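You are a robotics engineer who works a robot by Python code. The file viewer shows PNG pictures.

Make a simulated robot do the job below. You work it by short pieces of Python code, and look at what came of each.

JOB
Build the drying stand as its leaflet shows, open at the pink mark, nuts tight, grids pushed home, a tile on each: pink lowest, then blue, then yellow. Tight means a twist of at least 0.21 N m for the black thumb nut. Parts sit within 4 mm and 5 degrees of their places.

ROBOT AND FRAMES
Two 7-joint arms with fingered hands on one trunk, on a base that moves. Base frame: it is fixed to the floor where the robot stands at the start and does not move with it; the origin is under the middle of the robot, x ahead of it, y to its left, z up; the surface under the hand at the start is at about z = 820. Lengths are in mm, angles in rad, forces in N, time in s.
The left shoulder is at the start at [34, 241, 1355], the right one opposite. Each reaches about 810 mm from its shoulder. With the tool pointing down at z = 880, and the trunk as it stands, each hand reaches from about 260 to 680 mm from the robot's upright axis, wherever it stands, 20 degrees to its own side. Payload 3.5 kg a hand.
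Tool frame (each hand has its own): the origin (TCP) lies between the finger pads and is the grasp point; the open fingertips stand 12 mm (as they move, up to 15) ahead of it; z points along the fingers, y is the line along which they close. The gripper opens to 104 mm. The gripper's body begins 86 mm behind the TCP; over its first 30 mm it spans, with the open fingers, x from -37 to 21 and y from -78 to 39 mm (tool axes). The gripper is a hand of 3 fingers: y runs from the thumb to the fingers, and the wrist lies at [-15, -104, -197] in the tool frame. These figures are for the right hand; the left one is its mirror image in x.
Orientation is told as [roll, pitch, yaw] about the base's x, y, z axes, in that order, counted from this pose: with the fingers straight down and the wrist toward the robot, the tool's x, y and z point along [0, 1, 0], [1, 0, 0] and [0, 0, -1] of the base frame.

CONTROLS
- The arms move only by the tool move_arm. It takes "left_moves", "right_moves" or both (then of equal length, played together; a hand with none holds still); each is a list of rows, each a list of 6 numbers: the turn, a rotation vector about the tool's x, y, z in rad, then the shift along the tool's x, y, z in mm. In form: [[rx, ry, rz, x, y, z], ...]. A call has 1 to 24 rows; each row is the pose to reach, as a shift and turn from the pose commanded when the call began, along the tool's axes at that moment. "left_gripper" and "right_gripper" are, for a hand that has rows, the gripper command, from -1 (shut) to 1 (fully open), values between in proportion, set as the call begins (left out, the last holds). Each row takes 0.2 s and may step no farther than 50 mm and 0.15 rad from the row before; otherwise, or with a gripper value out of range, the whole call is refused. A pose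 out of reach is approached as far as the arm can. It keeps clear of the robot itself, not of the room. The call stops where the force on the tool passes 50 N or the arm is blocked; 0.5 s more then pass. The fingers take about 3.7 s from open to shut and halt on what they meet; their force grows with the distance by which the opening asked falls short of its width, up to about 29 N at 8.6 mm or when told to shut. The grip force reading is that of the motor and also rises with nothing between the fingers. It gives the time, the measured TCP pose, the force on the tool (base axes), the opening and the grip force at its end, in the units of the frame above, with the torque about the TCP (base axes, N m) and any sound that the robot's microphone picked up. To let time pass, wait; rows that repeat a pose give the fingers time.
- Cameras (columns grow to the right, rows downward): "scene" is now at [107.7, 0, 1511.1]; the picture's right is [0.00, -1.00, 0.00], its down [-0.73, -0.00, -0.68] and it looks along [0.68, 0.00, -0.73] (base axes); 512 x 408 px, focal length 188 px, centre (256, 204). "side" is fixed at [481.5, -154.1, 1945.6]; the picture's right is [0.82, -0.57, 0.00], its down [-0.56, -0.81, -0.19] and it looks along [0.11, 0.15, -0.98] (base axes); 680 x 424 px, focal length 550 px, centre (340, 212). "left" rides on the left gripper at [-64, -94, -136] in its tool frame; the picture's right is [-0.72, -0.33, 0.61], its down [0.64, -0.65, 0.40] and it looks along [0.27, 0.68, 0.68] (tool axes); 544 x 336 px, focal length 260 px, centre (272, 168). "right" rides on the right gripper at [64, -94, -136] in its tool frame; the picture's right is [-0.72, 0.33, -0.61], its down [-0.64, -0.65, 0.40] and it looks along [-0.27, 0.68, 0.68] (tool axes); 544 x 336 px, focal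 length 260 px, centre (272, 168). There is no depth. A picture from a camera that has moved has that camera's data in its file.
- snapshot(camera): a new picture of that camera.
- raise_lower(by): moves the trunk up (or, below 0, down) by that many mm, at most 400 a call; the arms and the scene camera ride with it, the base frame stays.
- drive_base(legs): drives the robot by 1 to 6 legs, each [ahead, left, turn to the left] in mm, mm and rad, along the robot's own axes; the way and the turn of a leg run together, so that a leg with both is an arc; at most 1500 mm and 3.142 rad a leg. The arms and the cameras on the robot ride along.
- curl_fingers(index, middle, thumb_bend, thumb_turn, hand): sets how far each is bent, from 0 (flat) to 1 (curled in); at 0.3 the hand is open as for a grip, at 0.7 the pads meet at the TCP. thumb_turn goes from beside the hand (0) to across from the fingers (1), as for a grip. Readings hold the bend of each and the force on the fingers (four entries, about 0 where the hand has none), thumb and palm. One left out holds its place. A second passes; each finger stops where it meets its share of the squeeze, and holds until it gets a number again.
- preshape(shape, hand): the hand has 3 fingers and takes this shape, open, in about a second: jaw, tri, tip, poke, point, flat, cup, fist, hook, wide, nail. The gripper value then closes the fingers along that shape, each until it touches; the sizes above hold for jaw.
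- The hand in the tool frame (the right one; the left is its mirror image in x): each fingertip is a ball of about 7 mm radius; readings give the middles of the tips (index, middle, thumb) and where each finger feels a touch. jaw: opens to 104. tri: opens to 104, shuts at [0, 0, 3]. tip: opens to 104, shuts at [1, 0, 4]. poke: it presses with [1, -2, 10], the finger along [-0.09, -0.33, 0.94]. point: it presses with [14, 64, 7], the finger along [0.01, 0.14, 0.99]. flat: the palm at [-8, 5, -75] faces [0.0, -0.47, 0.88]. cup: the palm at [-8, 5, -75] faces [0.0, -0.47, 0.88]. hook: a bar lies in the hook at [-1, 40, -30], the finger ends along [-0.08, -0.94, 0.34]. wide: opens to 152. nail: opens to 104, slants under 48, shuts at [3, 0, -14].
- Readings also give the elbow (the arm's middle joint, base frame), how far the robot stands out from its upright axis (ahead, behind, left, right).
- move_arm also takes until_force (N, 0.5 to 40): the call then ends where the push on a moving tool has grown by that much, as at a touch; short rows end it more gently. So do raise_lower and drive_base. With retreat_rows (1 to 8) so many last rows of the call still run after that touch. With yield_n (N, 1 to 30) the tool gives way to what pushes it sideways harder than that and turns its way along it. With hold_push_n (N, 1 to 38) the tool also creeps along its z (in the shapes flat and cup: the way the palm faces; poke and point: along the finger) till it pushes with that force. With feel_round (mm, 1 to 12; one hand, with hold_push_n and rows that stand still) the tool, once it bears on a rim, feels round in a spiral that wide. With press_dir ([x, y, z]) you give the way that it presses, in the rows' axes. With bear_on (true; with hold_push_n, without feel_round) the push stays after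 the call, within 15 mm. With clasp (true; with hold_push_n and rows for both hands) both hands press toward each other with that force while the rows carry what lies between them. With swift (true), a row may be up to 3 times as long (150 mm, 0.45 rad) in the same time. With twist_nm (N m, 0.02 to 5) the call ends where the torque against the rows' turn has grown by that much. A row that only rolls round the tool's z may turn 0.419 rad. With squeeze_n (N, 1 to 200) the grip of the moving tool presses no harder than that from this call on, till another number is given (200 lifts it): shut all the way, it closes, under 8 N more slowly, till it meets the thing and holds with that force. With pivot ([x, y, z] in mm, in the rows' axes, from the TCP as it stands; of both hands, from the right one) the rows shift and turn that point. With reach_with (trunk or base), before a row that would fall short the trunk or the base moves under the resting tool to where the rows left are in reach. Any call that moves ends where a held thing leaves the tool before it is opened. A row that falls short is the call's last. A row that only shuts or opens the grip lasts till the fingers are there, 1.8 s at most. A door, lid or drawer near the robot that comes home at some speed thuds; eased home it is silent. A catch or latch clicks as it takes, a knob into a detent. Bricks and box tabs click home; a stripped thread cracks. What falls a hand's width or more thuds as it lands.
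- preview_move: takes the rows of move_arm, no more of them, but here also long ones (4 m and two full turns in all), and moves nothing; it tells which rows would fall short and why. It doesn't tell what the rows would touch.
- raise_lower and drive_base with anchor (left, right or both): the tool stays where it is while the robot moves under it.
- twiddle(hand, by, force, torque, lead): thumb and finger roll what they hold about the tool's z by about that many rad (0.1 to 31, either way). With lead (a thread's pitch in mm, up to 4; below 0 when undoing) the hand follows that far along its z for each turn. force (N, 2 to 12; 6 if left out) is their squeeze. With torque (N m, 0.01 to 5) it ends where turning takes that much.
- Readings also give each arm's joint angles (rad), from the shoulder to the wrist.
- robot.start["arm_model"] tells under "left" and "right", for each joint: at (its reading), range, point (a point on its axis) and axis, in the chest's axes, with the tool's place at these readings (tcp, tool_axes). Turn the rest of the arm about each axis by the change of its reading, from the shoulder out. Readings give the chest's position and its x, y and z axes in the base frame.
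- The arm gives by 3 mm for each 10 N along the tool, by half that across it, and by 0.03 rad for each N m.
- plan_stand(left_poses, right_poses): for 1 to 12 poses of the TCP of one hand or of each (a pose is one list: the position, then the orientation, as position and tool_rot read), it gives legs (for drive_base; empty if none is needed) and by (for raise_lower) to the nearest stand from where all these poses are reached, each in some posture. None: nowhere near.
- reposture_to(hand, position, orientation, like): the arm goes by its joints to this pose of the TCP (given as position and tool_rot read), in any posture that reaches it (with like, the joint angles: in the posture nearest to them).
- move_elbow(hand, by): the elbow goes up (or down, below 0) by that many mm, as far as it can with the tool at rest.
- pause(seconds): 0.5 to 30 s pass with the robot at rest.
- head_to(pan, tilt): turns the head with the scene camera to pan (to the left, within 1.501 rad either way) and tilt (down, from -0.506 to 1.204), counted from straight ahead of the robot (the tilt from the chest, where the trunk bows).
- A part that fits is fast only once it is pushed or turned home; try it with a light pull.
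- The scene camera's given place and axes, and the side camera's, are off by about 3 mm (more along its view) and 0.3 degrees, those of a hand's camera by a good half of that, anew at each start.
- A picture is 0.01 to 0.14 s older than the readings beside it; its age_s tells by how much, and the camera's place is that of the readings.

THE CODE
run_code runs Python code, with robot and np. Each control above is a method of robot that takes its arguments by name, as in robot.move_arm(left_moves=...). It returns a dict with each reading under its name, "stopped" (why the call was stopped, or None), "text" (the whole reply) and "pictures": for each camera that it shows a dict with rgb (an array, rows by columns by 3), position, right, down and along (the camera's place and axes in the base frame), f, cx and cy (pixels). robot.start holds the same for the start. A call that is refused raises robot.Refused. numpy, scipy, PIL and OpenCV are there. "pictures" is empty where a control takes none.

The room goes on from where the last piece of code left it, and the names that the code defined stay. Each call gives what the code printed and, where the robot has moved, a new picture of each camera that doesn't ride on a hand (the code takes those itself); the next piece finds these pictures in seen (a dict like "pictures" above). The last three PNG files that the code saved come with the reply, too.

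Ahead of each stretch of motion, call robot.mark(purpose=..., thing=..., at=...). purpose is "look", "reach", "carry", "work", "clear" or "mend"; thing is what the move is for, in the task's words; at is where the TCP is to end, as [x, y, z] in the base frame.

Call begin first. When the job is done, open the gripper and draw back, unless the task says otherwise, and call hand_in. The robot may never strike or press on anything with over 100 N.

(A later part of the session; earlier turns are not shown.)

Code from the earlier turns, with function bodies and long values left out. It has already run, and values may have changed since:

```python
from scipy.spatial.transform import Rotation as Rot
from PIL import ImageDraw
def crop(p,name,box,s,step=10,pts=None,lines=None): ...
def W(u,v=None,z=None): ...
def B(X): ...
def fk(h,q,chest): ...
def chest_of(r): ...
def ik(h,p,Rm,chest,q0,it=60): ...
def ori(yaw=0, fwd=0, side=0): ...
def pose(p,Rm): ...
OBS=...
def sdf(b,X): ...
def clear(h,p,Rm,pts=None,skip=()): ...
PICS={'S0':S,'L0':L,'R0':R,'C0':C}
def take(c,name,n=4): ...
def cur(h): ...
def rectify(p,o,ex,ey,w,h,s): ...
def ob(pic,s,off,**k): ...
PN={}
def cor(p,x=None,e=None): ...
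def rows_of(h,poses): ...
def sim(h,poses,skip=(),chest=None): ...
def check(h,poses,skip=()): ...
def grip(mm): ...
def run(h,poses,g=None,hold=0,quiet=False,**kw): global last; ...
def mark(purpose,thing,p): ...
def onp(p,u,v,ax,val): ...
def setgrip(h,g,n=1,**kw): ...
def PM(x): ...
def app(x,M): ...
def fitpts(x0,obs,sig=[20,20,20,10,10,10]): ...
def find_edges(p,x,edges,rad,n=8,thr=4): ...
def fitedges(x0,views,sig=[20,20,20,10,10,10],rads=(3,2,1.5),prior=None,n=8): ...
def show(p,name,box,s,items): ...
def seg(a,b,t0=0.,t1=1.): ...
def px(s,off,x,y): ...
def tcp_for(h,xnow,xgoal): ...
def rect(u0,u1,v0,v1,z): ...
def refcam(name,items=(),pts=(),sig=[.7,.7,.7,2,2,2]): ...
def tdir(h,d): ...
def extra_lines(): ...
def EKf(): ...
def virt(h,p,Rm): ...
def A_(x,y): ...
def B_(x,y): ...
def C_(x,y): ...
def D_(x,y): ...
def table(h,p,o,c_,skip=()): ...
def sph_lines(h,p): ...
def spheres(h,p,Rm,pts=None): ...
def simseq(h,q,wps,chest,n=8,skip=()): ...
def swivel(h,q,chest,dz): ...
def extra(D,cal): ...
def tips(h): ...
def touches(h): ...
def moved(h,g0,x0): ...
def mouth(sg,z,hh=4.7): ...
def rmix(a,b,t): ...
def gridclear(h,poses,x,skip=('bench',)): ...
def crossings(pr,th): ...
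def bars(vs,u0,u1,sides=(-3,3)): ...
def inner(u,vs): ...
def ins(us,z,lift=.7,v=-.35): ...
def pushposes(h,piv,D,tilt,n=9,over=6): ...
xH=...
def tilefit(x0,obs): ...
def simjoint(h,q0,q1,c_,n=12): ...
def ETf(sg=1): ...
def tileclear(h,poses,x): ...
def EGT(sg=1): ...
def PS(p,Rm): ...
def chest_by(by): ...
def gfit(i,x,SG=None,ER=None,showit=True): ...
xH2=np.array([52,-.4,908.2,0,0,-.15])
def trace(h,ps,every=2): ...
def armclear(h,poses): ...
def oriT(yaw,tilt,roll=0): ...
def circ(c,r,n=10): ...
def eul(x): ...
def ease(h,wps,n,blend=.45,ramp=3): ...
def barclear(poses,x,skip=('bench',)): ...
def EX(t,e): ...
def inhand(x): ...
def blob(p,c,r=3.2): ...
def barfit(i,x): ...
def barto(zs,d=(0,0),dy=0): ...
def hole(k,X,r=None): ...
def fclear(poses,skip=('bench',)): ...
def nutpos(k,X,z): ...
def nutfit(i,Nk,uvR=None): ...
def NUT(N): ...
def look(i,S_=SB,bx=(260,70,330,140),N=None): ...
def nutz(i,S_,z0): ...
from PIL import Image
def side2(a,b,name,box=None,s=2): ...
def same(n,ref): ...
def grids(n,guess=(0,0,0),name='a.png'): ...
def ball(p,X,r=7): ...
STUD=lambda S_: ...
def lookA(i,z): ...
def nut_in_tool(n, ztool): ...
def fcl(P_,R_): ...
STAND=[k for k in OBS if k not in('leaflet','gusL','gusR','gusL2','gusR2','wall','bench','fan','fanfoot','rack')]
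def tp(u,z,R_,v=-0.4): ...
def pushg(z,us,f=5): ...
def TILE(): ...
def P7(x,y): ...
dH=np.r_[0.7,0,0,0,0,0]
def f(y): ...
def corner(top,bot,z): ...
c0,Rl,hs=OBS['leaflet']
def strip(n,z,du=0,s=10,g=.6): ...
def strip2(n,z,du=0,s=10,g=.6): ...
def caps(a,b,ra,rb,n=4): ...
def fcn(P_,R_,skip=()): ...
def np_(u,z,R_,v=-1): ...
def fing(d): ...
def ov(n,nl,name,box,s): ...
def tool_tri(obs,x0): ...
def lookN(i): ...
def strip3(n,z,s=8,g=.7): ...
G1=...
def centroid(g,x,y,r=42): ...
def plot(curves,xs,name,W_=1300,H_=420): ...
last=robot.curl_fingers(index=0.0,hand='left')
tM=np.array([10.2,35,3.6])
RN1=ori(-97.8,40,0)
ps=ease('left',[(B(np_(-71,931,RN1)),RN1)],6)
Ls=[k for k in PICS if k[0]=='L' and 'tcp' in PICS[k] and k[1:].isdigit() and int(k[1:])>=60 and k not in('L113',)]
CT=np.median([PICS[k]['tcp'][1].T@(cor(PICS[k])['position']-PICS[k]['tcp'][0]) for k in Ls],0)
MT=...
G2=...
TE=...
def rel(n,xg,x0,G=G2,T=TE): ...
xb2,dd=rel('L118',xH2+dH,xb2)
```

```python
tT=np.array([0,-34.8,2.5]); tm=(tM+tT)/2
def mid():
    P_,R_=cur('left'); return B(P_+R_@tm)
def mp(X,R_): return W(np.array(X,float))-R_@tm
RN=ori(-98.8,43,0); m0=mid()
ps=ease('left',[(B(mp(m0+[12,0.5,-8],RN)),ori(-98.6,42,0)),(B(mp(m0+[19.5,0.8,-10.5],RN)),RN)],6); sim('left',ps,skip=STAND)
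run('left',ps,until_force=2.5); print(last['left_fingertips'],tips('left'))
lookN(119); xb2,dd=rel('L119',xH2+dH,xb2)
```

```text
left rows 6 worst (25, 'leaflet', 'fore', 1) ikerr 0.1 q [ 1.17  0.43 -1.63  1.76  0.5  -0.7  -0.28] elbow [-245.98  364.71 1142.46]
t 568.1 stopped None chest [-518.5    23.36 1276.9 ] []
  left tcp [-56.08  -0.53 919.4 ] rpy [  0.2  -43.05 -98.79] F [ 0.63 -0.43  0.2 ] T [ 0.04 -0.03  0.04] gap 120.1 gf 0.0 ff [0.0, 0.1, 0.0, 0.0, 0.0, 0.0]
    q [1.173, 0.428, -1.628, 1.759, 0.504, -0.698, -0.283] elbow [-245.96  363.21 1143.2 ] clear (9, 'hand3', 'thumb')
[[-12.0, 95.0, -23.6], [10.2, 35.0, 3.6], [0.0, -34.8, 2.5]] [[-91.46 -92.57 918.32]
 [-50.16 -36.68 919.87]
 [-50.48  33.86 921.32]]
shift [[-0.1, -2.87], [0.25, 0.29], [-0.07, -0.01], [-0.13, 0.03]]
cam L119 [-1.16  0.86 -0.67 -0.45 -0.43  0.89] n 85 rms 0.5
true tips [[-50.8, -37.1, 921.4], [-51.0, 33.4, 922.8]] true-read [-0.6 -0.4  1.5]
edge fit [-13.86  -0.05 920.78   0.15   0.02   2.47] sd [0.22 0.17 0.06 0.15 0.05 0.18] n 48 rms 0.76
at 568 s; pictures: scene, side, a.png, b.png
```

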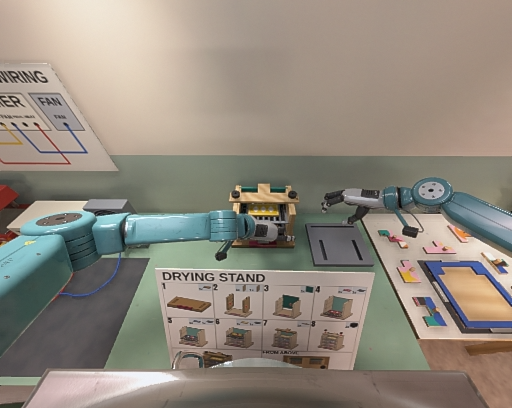

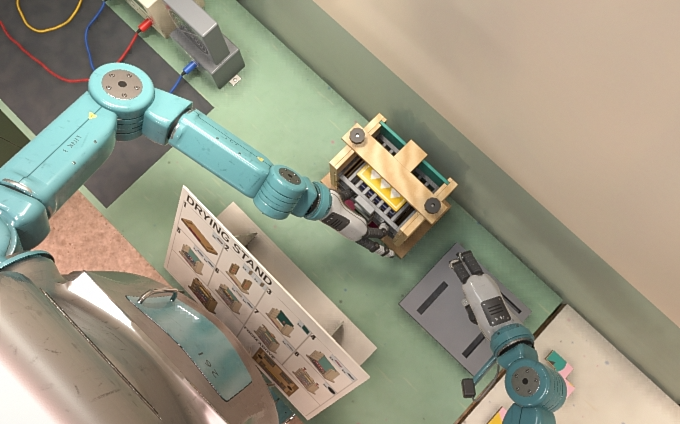

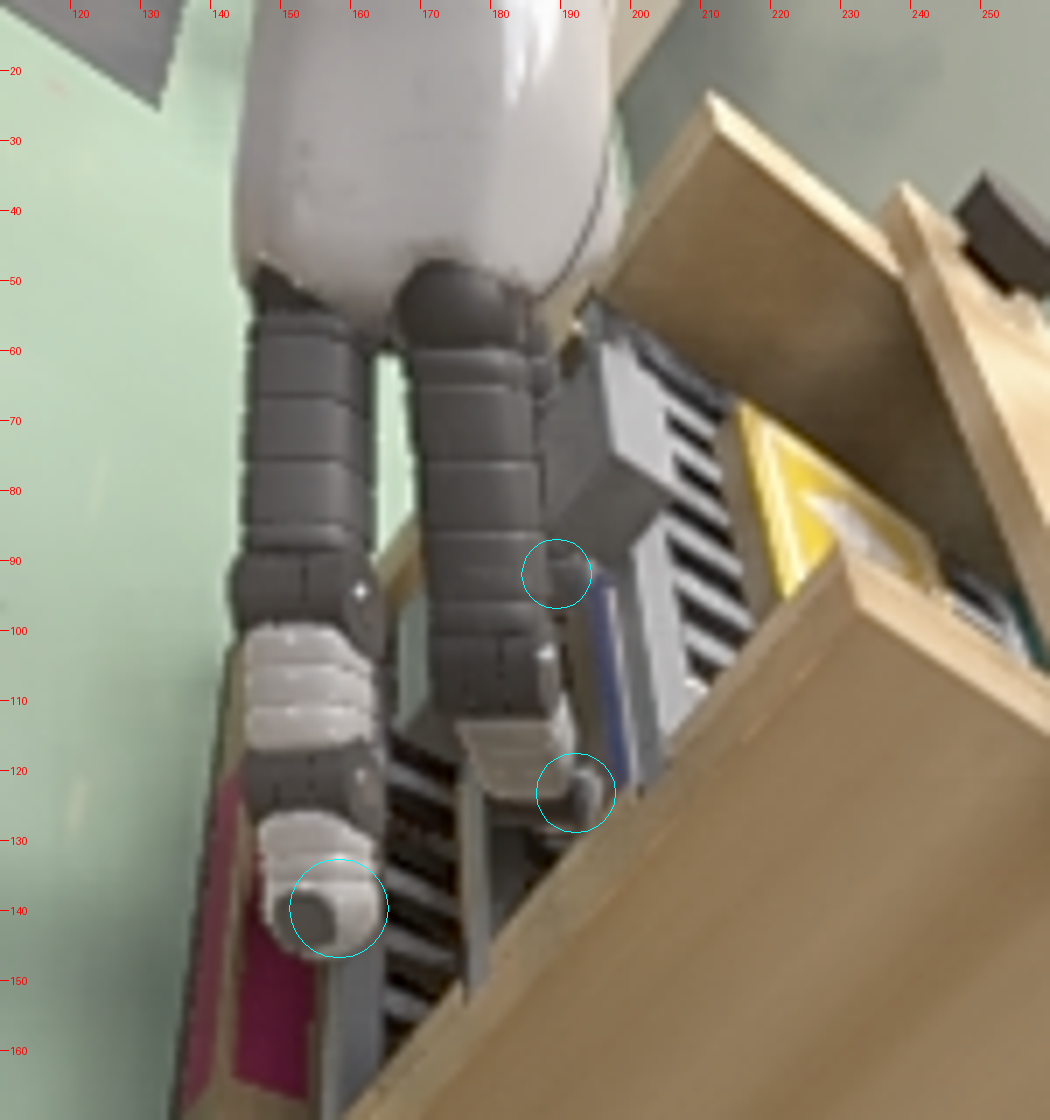

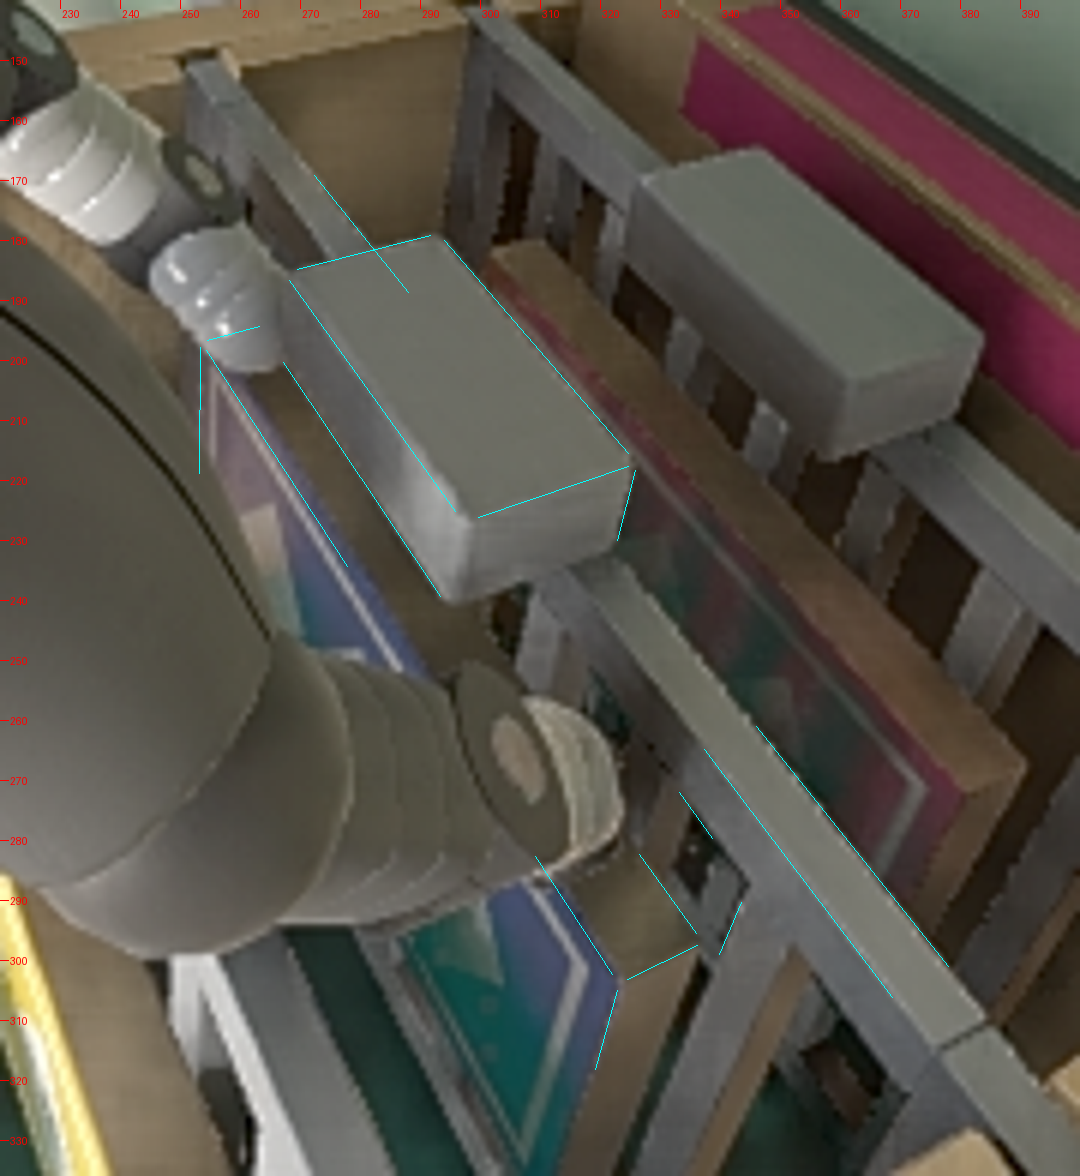

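```python
m0=mid(); RN2=ori(-98.8,44,-0.6)
ps=ease('left',[(B(mp(m0+[3,0.3,-1.0],RN2)),RN2),(B(mp(m0+[8.2,0.4,-1.0],RN2)),RN2)],6,ramp=2)
run('left',ps,until_force=2.5); print(last['left_fingertips'],tips('left'))
lookN(120)
TE=[seg([-25,-30,0],[-25,-5,0]),seg([-25,36,0],[-25,49,0]),seg([-25,42,-9.6],[-25,49,-9.6]),seg([-24,50,0],[-10,50,0]),seg([-25,50,-1],[-25,50,-9])]
xb2,dd=rel('L120',xH2+dH,np.array([-11,-0.6,920.8,0,0,0]),G2,TE)
ims=[strip('R113',xH2[2]+12.6-1.3),strip('R120',xH2[2]+12.6-1.3),strip3('L120',xH2[2]+3)]
o_=Image.new('RGB',(1400,1440))
for i,im in enumerate(ims): o_.paste(im,(0,500*i))
o_.save('c.png')
```

```text
t 569.6 stopped None chest [-518.48   23.46 1276.9 ] []
  left tcp [-49.25   1.48 918.6 ] rpy [ -0.64 -43.7  -98.9 ] F [ 0.22 -0.45  0.6 ] T [ 0.03 -0.03 -0.01] gap 120.1 gf 0.1 ff [0.1, 0.1, 0.0, 0.0, 0.1, 0.0]
    q [1.169, 0.429, -1.623, 1.737, 0.496, -0.665, -0.29] elbow [-246.92  363.51 1142.5 ] clear (4, 'hand3', 'thumb')
[[-12.0, 95.0, -23.6], [10.2, 35.0, 3.6], [0.0, -34.8, 2.5]] [[-84.75 -90.53 918.34]
 [-43.4  -34.67 919.62]
 [-43.63  35.88 920.13]]
shift [[-6.57, 20.98], [0.4, 0.27], [-0.03, -0.0], [-0.18, 0.05]]
cam L120 [ 0.2   0.26  1.91  0.53 -0.52  0.35] n 83 rms 0.51
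true tips [[-42.5, -36.5, 920.9], [-42.5, 34.1, 921.4]] true-read [ 1.  -1.8  1.3]
edge fit [ -8.04  -0.21 920.8   -0.    -0.     0.85] sd [0.28 0.19 0.05 0.05 0.05 0.33] n 32 rms 0.44
at 570 s; pictures: scene, side, a.png, b.png, c.png
```

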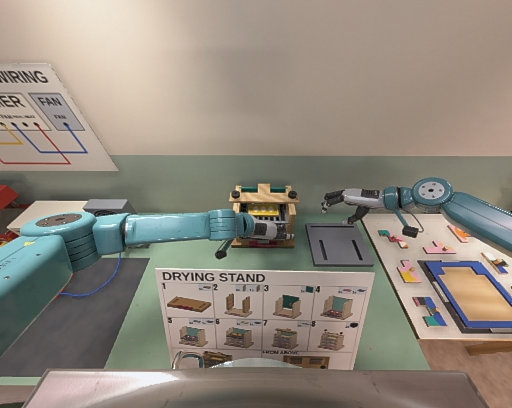

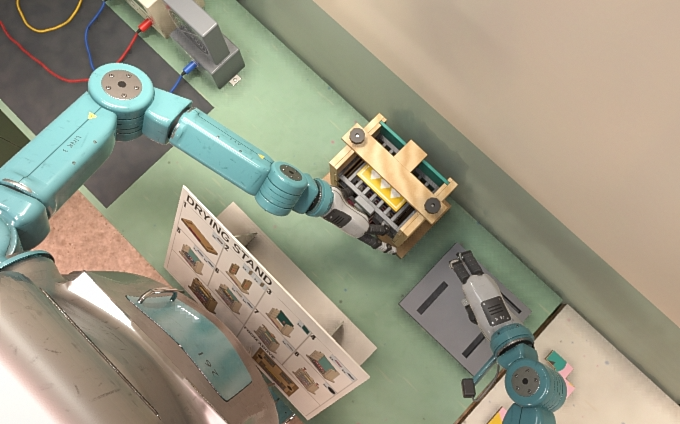

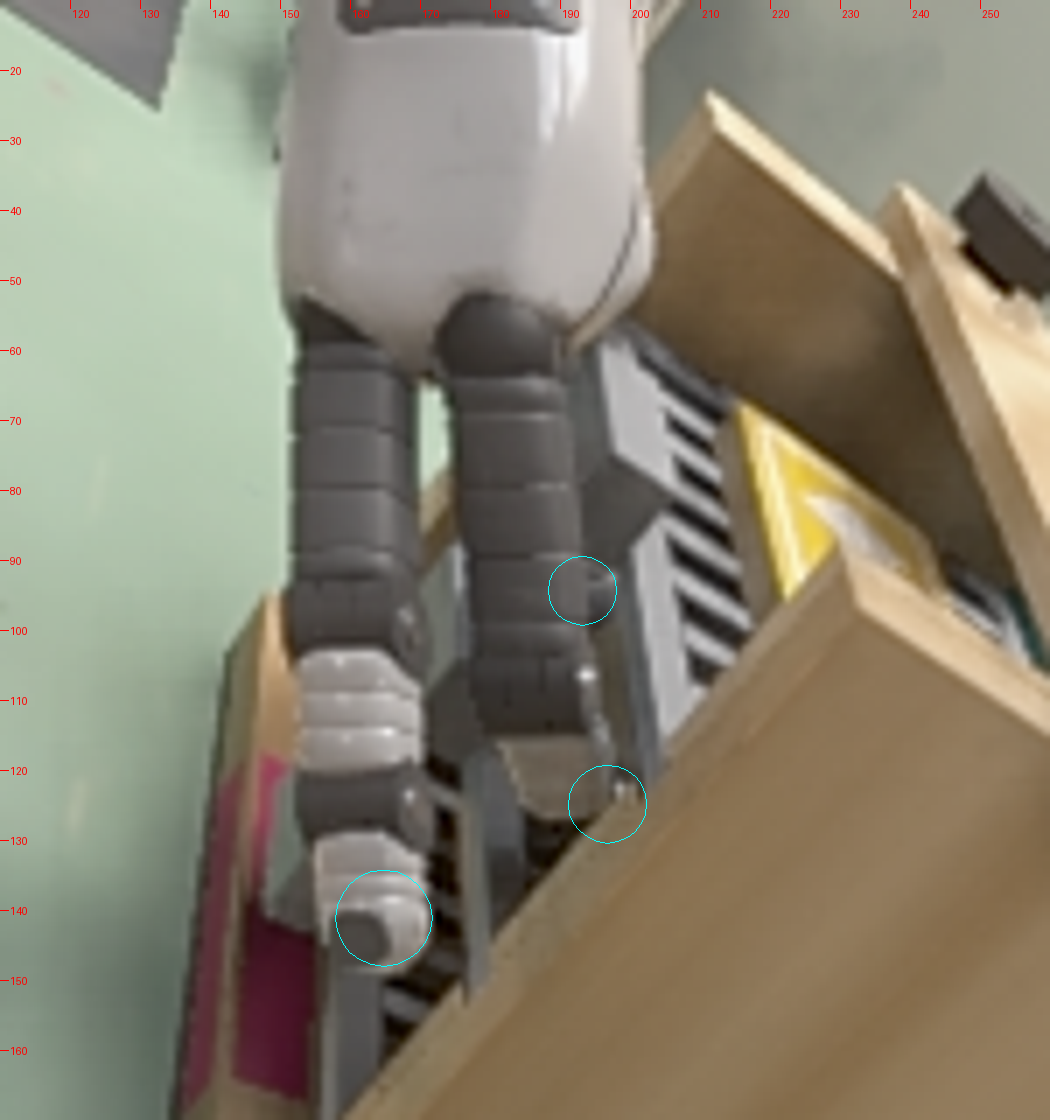

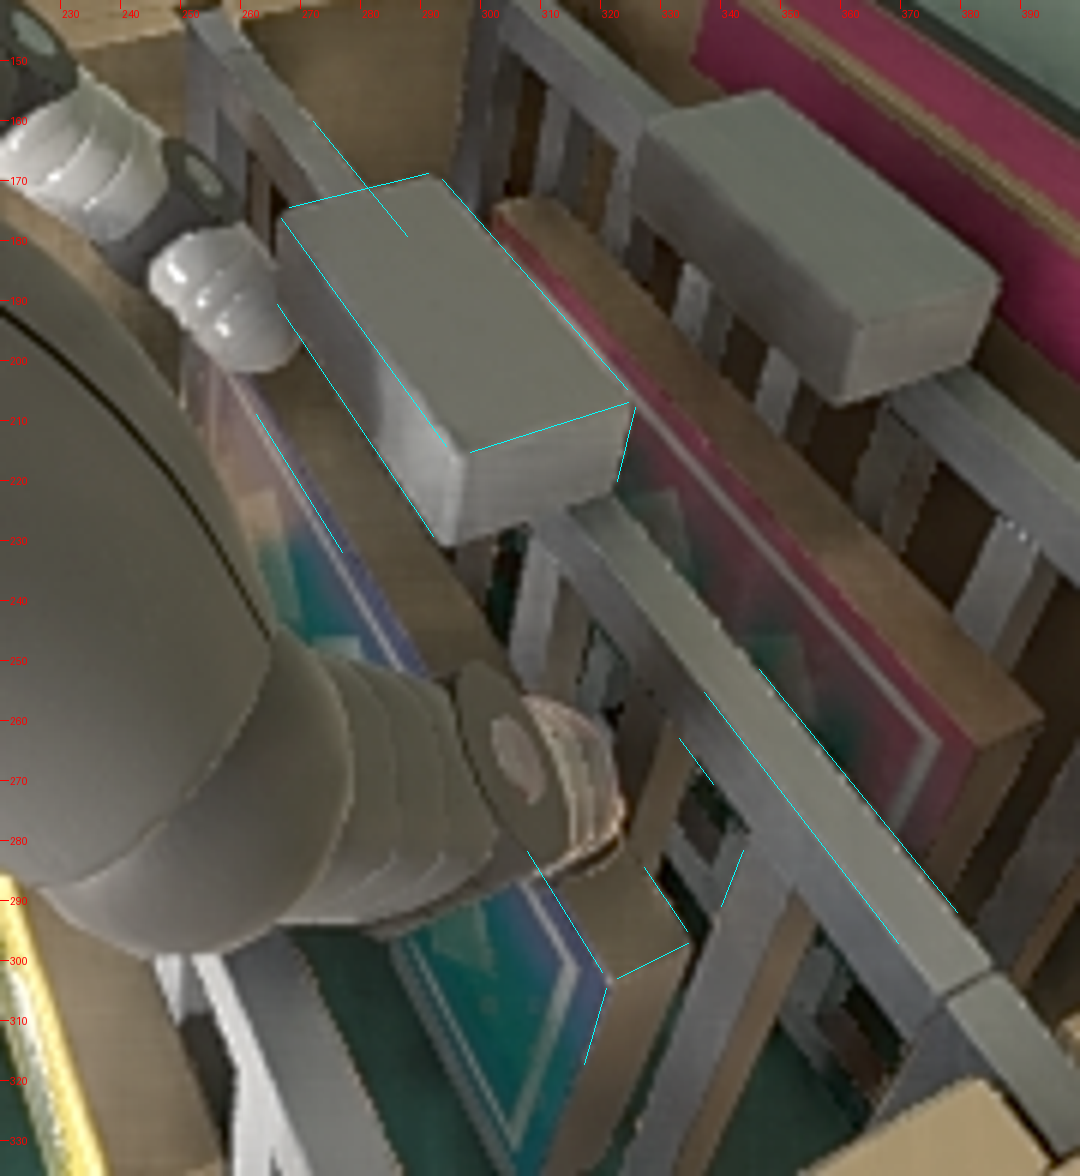

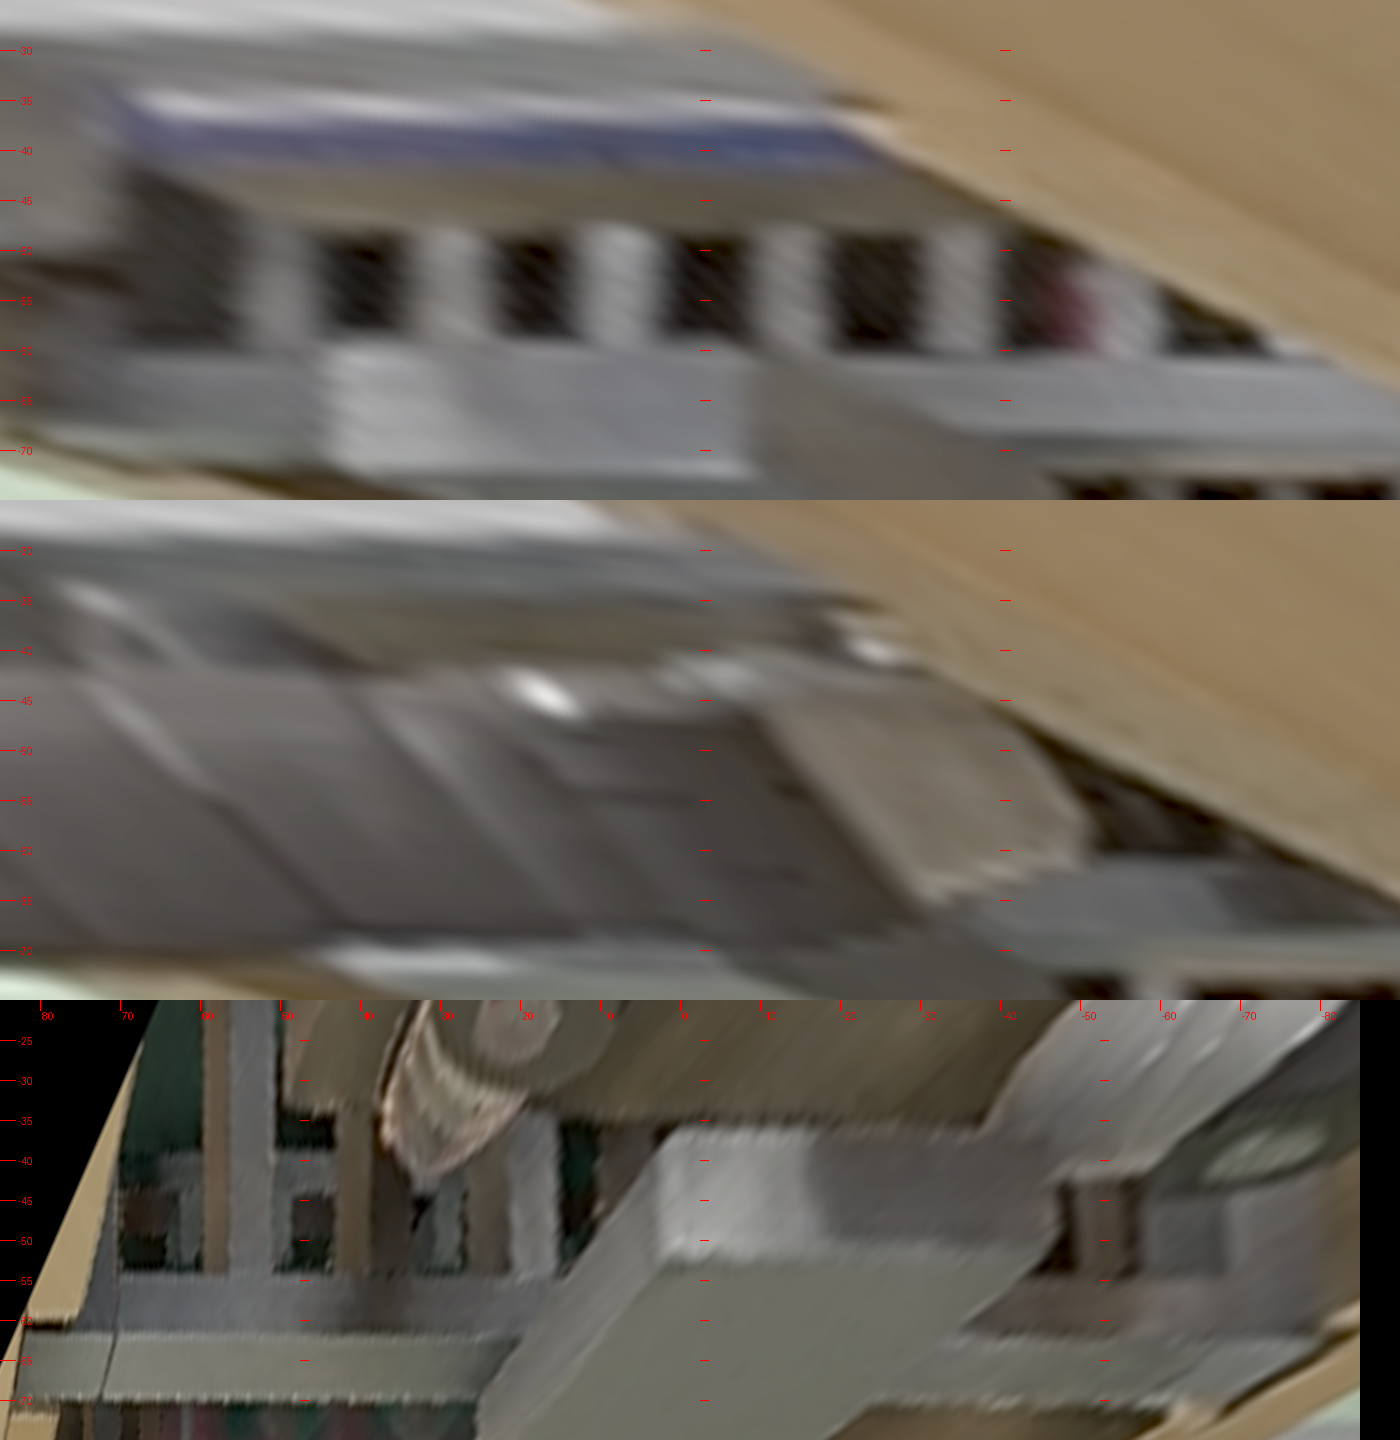

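```python
take('left','L121',16)
def strip4(n,z,u0=-25,h=45,s=8,g=.6):
    im=rectify(cor(n),[u0,100,z],[0,-1,0],[-1,0,0],200,h,s); im=Image.fromarray(np.clip((im/255.)**g*255,0,255).astype(np.uint8)); d=ImageDraw.Draw(im)
    for u in range(u0-h+5,u0,5):
        y=(u0-u)*s; d.line([(0,y),(15,y)],fill='red'); d.text((18,y-5),str(u),fill='red')
        for x in(400,800,1200): d.line([(x,y),(x+8,y)],fill='red')
    for v in range(-90,100,10): x=(100-v)*s; d.line([(x,0),(x,10)],fill='red'); d.text((x+2,10),str(v),fill='red')
    return im
G1b=[seg([-114.6,28,3],[-114.6,68,3]),seg([-114.6,28,-3],[-114.6,68,-3]),seg([-114.6,-40,-3],[-114.6,-68,-3]),seg([-127,-18,-3],[-127,18,-3]),seg([-127,-19.5,-2],[-127,-19.5,6]),seg([-104,51,3],[-92,51,3]),seg([-104,33,3],[-92,33,3]),seg([-104,15,3],[-92,15,3]),seg([-104,-39,3],[-92,-39,3]),seg([-104,-57,3],[-92,-57,3]),seg([-106.6,59,3],[-106.6,69,3]),seg([-106.6,42,3],[-106.6,49,3])]
o_=Image.new('RGB',(1600,1440))
for i,n in enumerate(('L115','L118','L119','L121')):
    if n=='L121': PN[n]=PN['L120'].copy(); PICS[n].update({k:PICS['L120'][k] for k in('position','right','down','along')})
    refcam(n,[(xH+dH,G1b)],sig=[2.5,2.5,2.5,2,2,2]); o_.paste(strip4(n,xH[2]+3),(0,360*i))
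o_.save('a.png')
```

```text
cam L115 [-1.38  0.89 -1.56  0.47 -0.45  0.85] n 96 rms 0.28
cam L118 [-0.93  1.1  -1.91  0.12 -0.87  0.33] n 94 rms 0.29
cam L119 [-1.26  1.17 -2.87  0.23 -0.94  1.07] n 96 rms 0.34
cam L121 [-0.12  0.1  -0.98 -0.42 -0.91  0.36] n 96 rms 0.36
at 570 s; pictures: a.png
```

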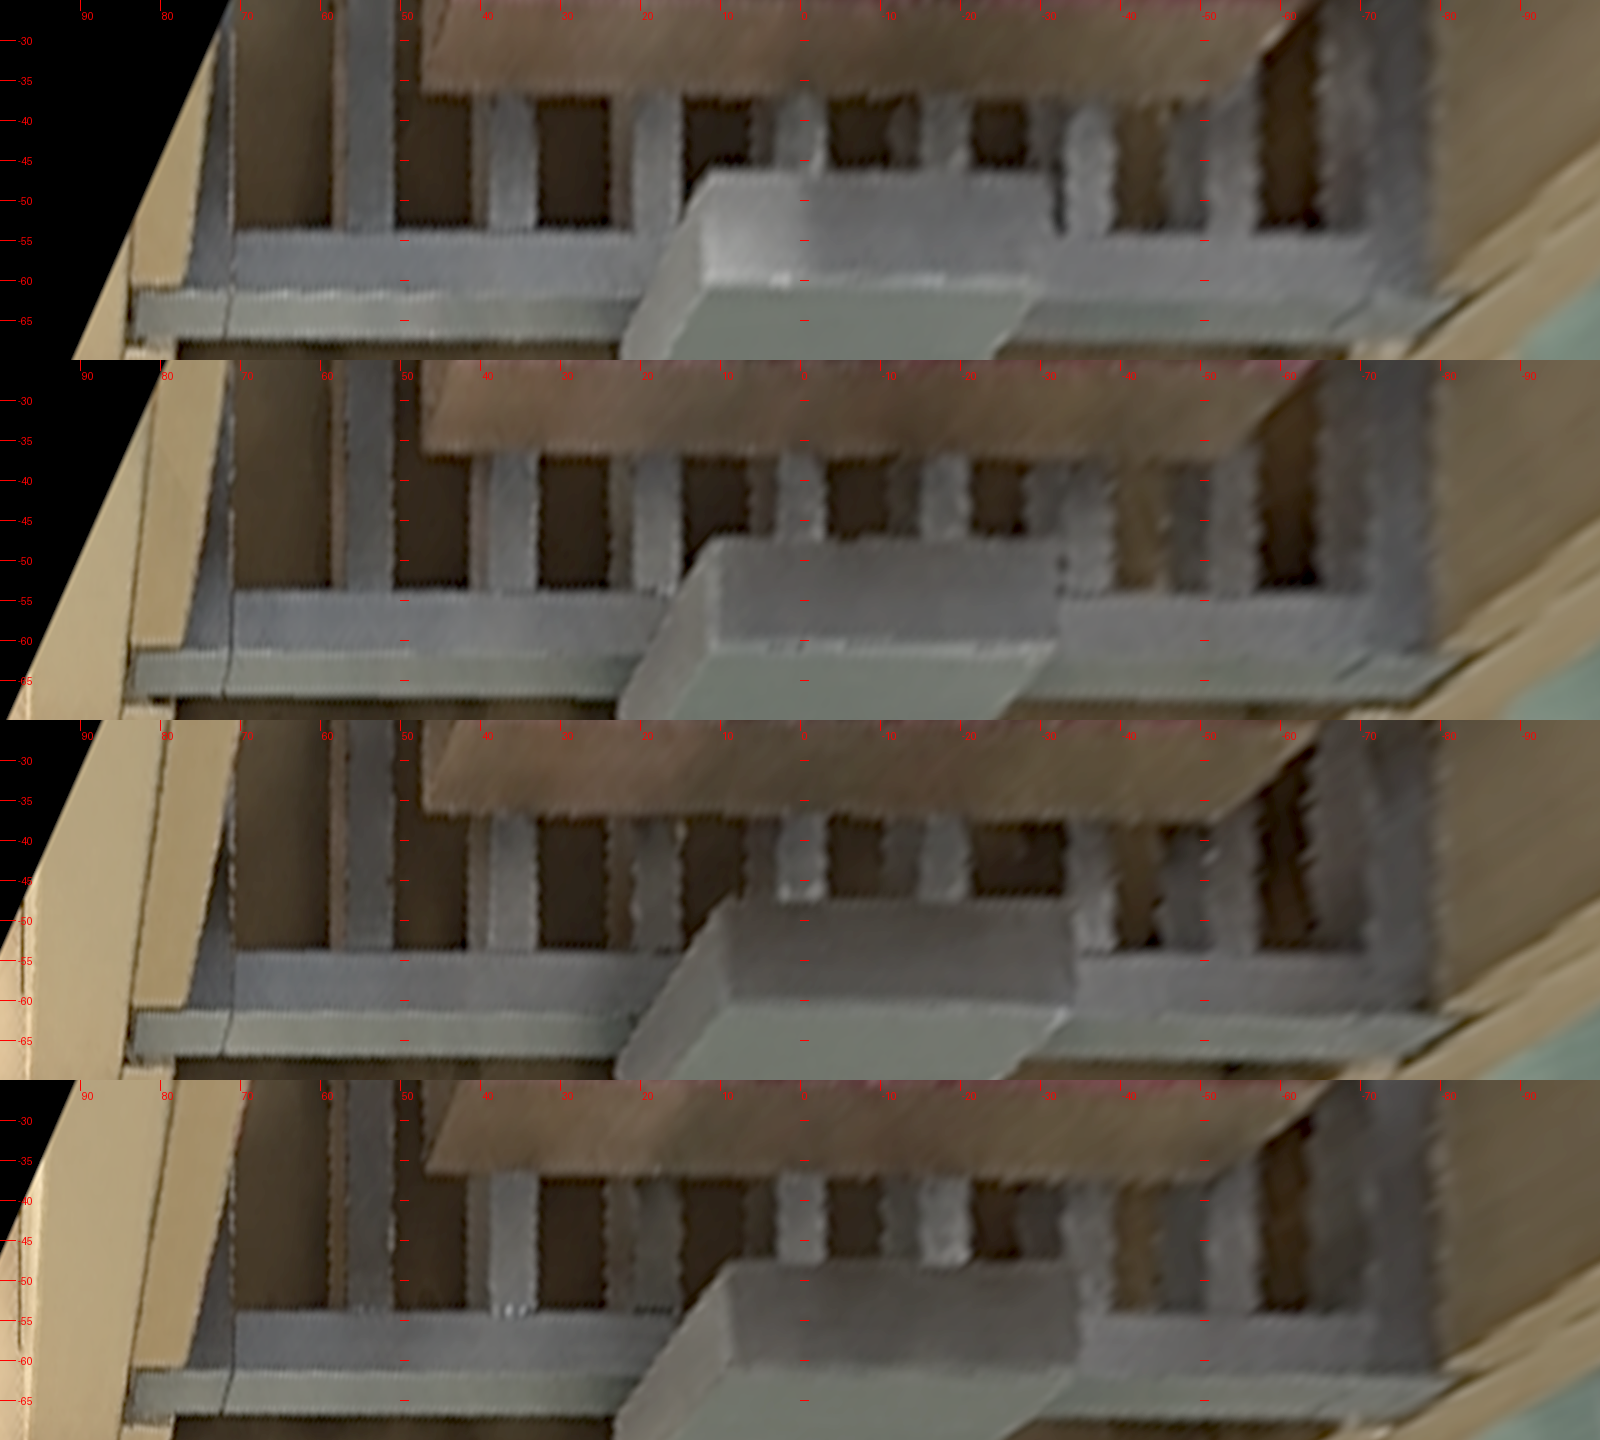

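```python
c_=chest_of(last); q0=np.array(last['left_joint angles'])
for side in (-0.6,):
  q=q0.copy()
  for u,z,fw in((-43,921,44),(-60,926,40),(-80,925,34),(-82,900,33),(-78,885,34),(-66,879,37),(-52,874,40),(-45,873,41),(-45,873,43)):
    R_=ori(-98.8,fw,side); P_=mp([u,-1.5,z],R_); q,e,pts=ik('left',P_,R_,c_,q); X,r,nm=spheres('left',P_,R_,pts)
    d={}
    for k in('leaflet','gusL','gusL2'):
        dd_=sdf(OBS[k],X)-r
        for n_,a in zip(nm,dd_): d[n_]=min(d.get(n_,1e9),round(float(a)))
    print(u,z,fw,{k:d[k] for k in('wrist','cam','fore','upper')},clear('left',P_,R_,pts,skip=[k for k in OBS if k not in STAND]),B(pts[3]).round(),q.round(2))
take('side','D121',8); take('scene','C121',8)
P_,R_=cur('left'); pts=fk('left',last['left_joint angles'],c_)[2]; X,r,nm=spheres('left',P_,R_,pts)
LF=[W(np.array([c0+Rl[:,0]*a*151+Rl[:,1]*b*212 for a,b in((1,1),(1,-1),(-1,-1),(-1,1),(1,1))]))]
pD=cor('D121'); crop(pD,'a.png',(130,70,400,280),5,20,lines=sum([ball(pD,x,rr) for x,rr in zip(X[:19],r[:19])],[])+LF)
pD=cor('C121'); crop(pD,'b.png',(100,170,310,310),6,20,lines=sum([ball(pD,x,rr) for x,rr in zip(X[:19],r[:19])],[])+LF)
```

```text
-43 921 44 {'wrist': 54, 'cam': 68, 'fore': 27, 'upper': 91} (3, 'hand3', 'thumb') [-246.  363. 1141.] [ 1.17  0.43 -1.62  1.73  0.49 -0.67 -0.29]
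-60 926 40 {'wrist': 49, 'cam': 63, 'fore': 31, 'upper': 97} (17, 'hand3', 'thumb') [-243.  366. 1149.] [ 1.2   0.44 -1.63  1.78  0.58 -0.7  -0.28]
-80 925 34 {'wrist': 48, 'cam': 62, 'fore': 37, 'upper': 102} (31, 'hand3', 'thumb') [-240.  368. 1158.] [ 1.23  0.44 -1.65  1.81  0.72 -0.72 -0.29]
-82 900 33 {'wrist': 48, 'cam': 49, 'fore': 27, 'upper': 94} (29, 'hand3', 'h3') [-244.  364. 1146.] [ 1.19  0.43 -1.66  1.75  0.7  -0.68 -0.3 ]
-78 885 34 {'wrist': 51, 'cam': 45, 'fore': 21, 'upper': 88} (26, 'hand3', 'h3') [-247.  361. 1138.] [ 1.16  0.42 -1.67  1.71  0.66 -0.64 -0.31]
-66 879 37 {'wrist': 57, 'cam': 51, 'fore': 19, 'upper': 83} (18, 'hand3', 'h3') [-250.  358. 1131.] [ 1.13  0.41 -1.66  1.67  0.58 -0.62 -0.31]
-52 874 40 {'wrist': 65, 'cam': 60, 'fore': 20, 'upper': 78} (9, 'hand3', 'h3') [-252.  354. 1124.] [ 1.11  0.39 -1.65  1.62  0.52 -0.58 -0.31]
-45 873 41 {'wrist': 70, 'cam': 66, 'fore': 21, 'upper': 76} (3, 'hand2', 'thumb') [-252.  352. 1123.] [ 1.11  0.39 -1.65  1.6   0.5  -0.57 -0.32]
-45 873 43 {'wrist': 66, 'cam': 63, 'fore': 17, 'upper': 75} (4, 'hand2', 'thumb') [-257.  353. 1117.] [ 1.08  0.39 -1.63  1.61  0.43 -0.58 -0.3 ]
at 570 s; pictures: a.png, b.png
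```

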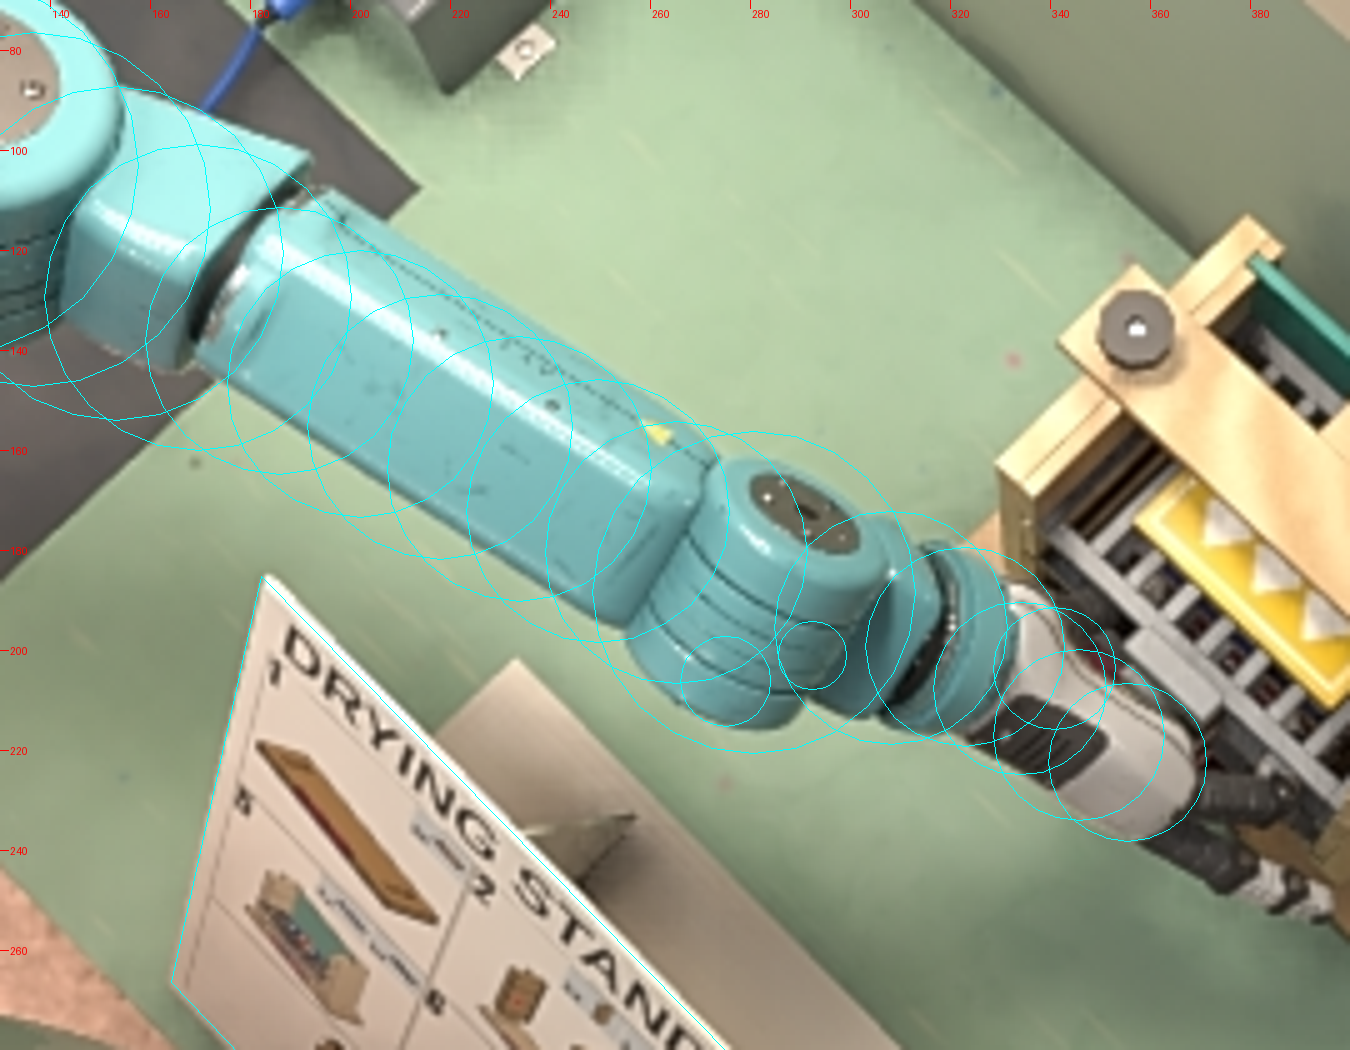

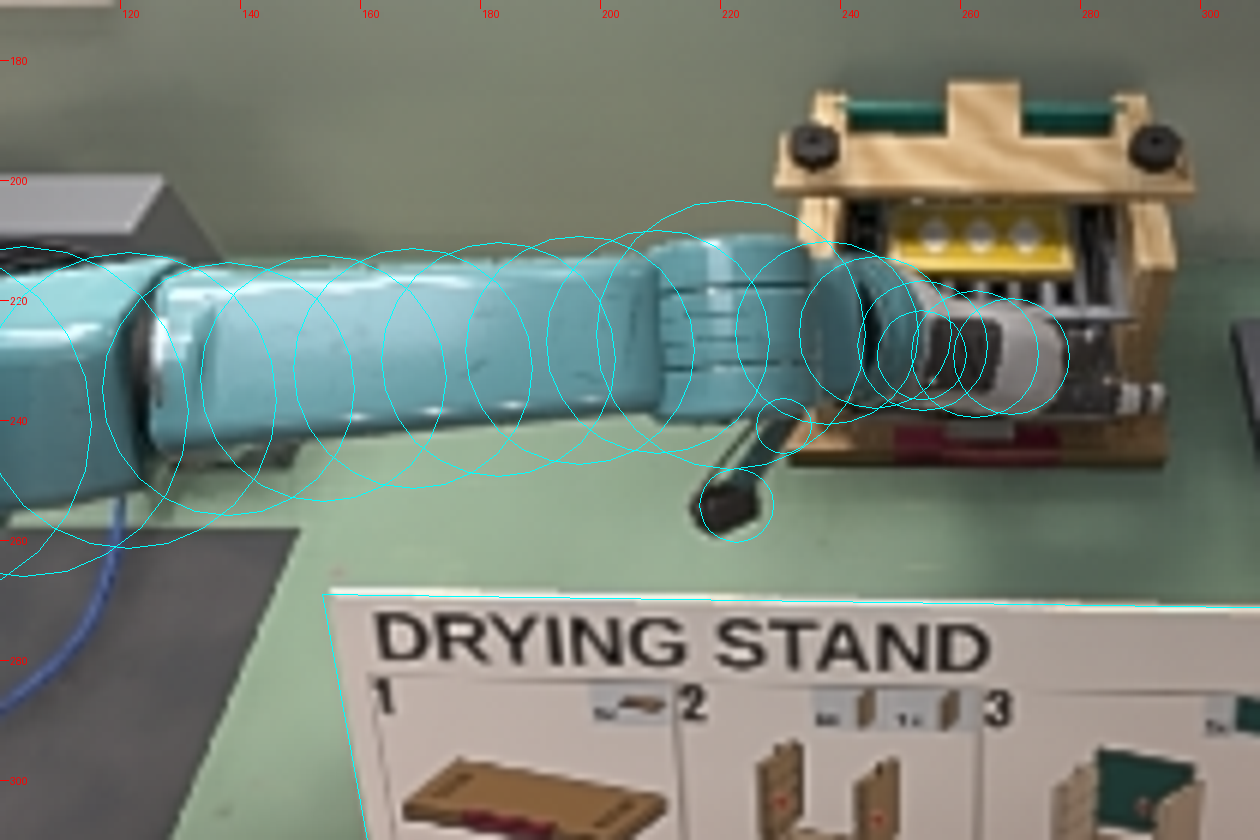

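```python
m0=mid(); off=m0-np.array([-42.5,-1.2,921.1]); print(off)
def wp(u,v,z,fw): R_=ori(-98.3,fw,-0.6); return (B(mp(np.array([u,v,z])+off,R_)),R_)
ps=ease('left',[wp(-58,-1.2,926,41),wp(-81,-1,925,34),wp(-82,-1,893,33),wp(-68,-1.5,880,37),wp(-50,-2.8,874.3,41.5)],13,blend=.4)
sim('left',ps,skip=STAND); check('left',ps)
print(np.array([B(p+R_@tm)-off for p,R_ in ps]).round(1))
mark('mend','pink tile',wp(-42.7,-1,873,43)[0])
run('left',ps); print(last['left_fingertips'],tips('left'))
lookN(122)
xp1,dd=rel('L122',xH+dH,np.array([-12,-2.6,872.9,0,0,-0.5]),G2,TE[1:])
```

```text
[-1.01  1.81 -1.22]
left rows 13 worst (16, 'leaflet', 'fore', 10) ikerr 0.1 q [ 1.08  0.4  -1.63  1.63  0.45 -0.59 -0.29] elbow [-256.48  354.94 1118.06]
left rows 13 worst (5, 'hand3', 'thumb', 0) ikerr 0.1 q [ 1.08  0.4  -1.63  1.63  0.45 -0.59 -0.29] elbow [-256.48  354.94 1118.06]
preview: every row is in reach
left fingertips at the last pose, as now bent (base frame): [[627.0, -111.0, 874.0], [656.0, -47.0, 872.0], [642.0, 23.0, 873.0]]
[[-43.6  -1.2 921.4]
 [-48.8  -1.2 923.1]
 [-58.   -1.2 925.5]
 [-67.   -1.1 925.6]
 [-75.3  -1.  924.5]
 [-81.   -1.  916.1]
 [-81.6  -1.  905. ]
 [-80.6  -1.  894. ]
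 [-73.9  -1.3 885.5]
 [-64.9  -1.7 879.3]
 [-56.1  -2.4 876.2]
 [-51.   -2.7 874.6]
 [-50.   -2.8 874.3]]
t 572.6 stopped None chest [-518.5    23.36 1276.8 ] []
  left tcp [-56.33  -0.78 873.1 ] rpy [ -0.77 -41.99 -98.35] F [ 0.26 -0.25  0.  ] T [-0.01  0.    0.02] gap 120.1 gf 0.0 ff [0.1, 0.0, 0.0, 0.1, 0.0, 0.0]
    q [1.084, 0.398, -1.641, 1.628, 0.443, -0.583, -0.281] elbow [-257.24  355.16 1117.8 ] clear (9, 'hand2', 'thumb')
[[-12.0, 95.0, -23.6], [10.2, 35.0, 3.6], [0.0, -34.8, 2.5]] [[-91.2  -93.02 874.7 ]
 [-50.2  -36.88 874.26]
 [-50.9   33.67 874.16]]
shift [[34.2, -10.11], [0.28, 0.42], [-0.04, -0.08], [-0.2, 0.04]]
cam L122 [-1.41 -0.14 -0.66 -1.36  0.38  0.84] n 85 rms 0.35
true tips [[-49.2, -36.8, 874.8], [-50.0, 33.8, 874.7]] true-read [0.9 0.1 0.5]
edge fit [-15.61  -4.72 872.9   -0.    -0.    -4.5 ] sd [0.71 0.27 0.05 0.05 0.05 0.77] n 27 rms 0.56
at 573 s; pictures: scene, side, a.png, b.png
```

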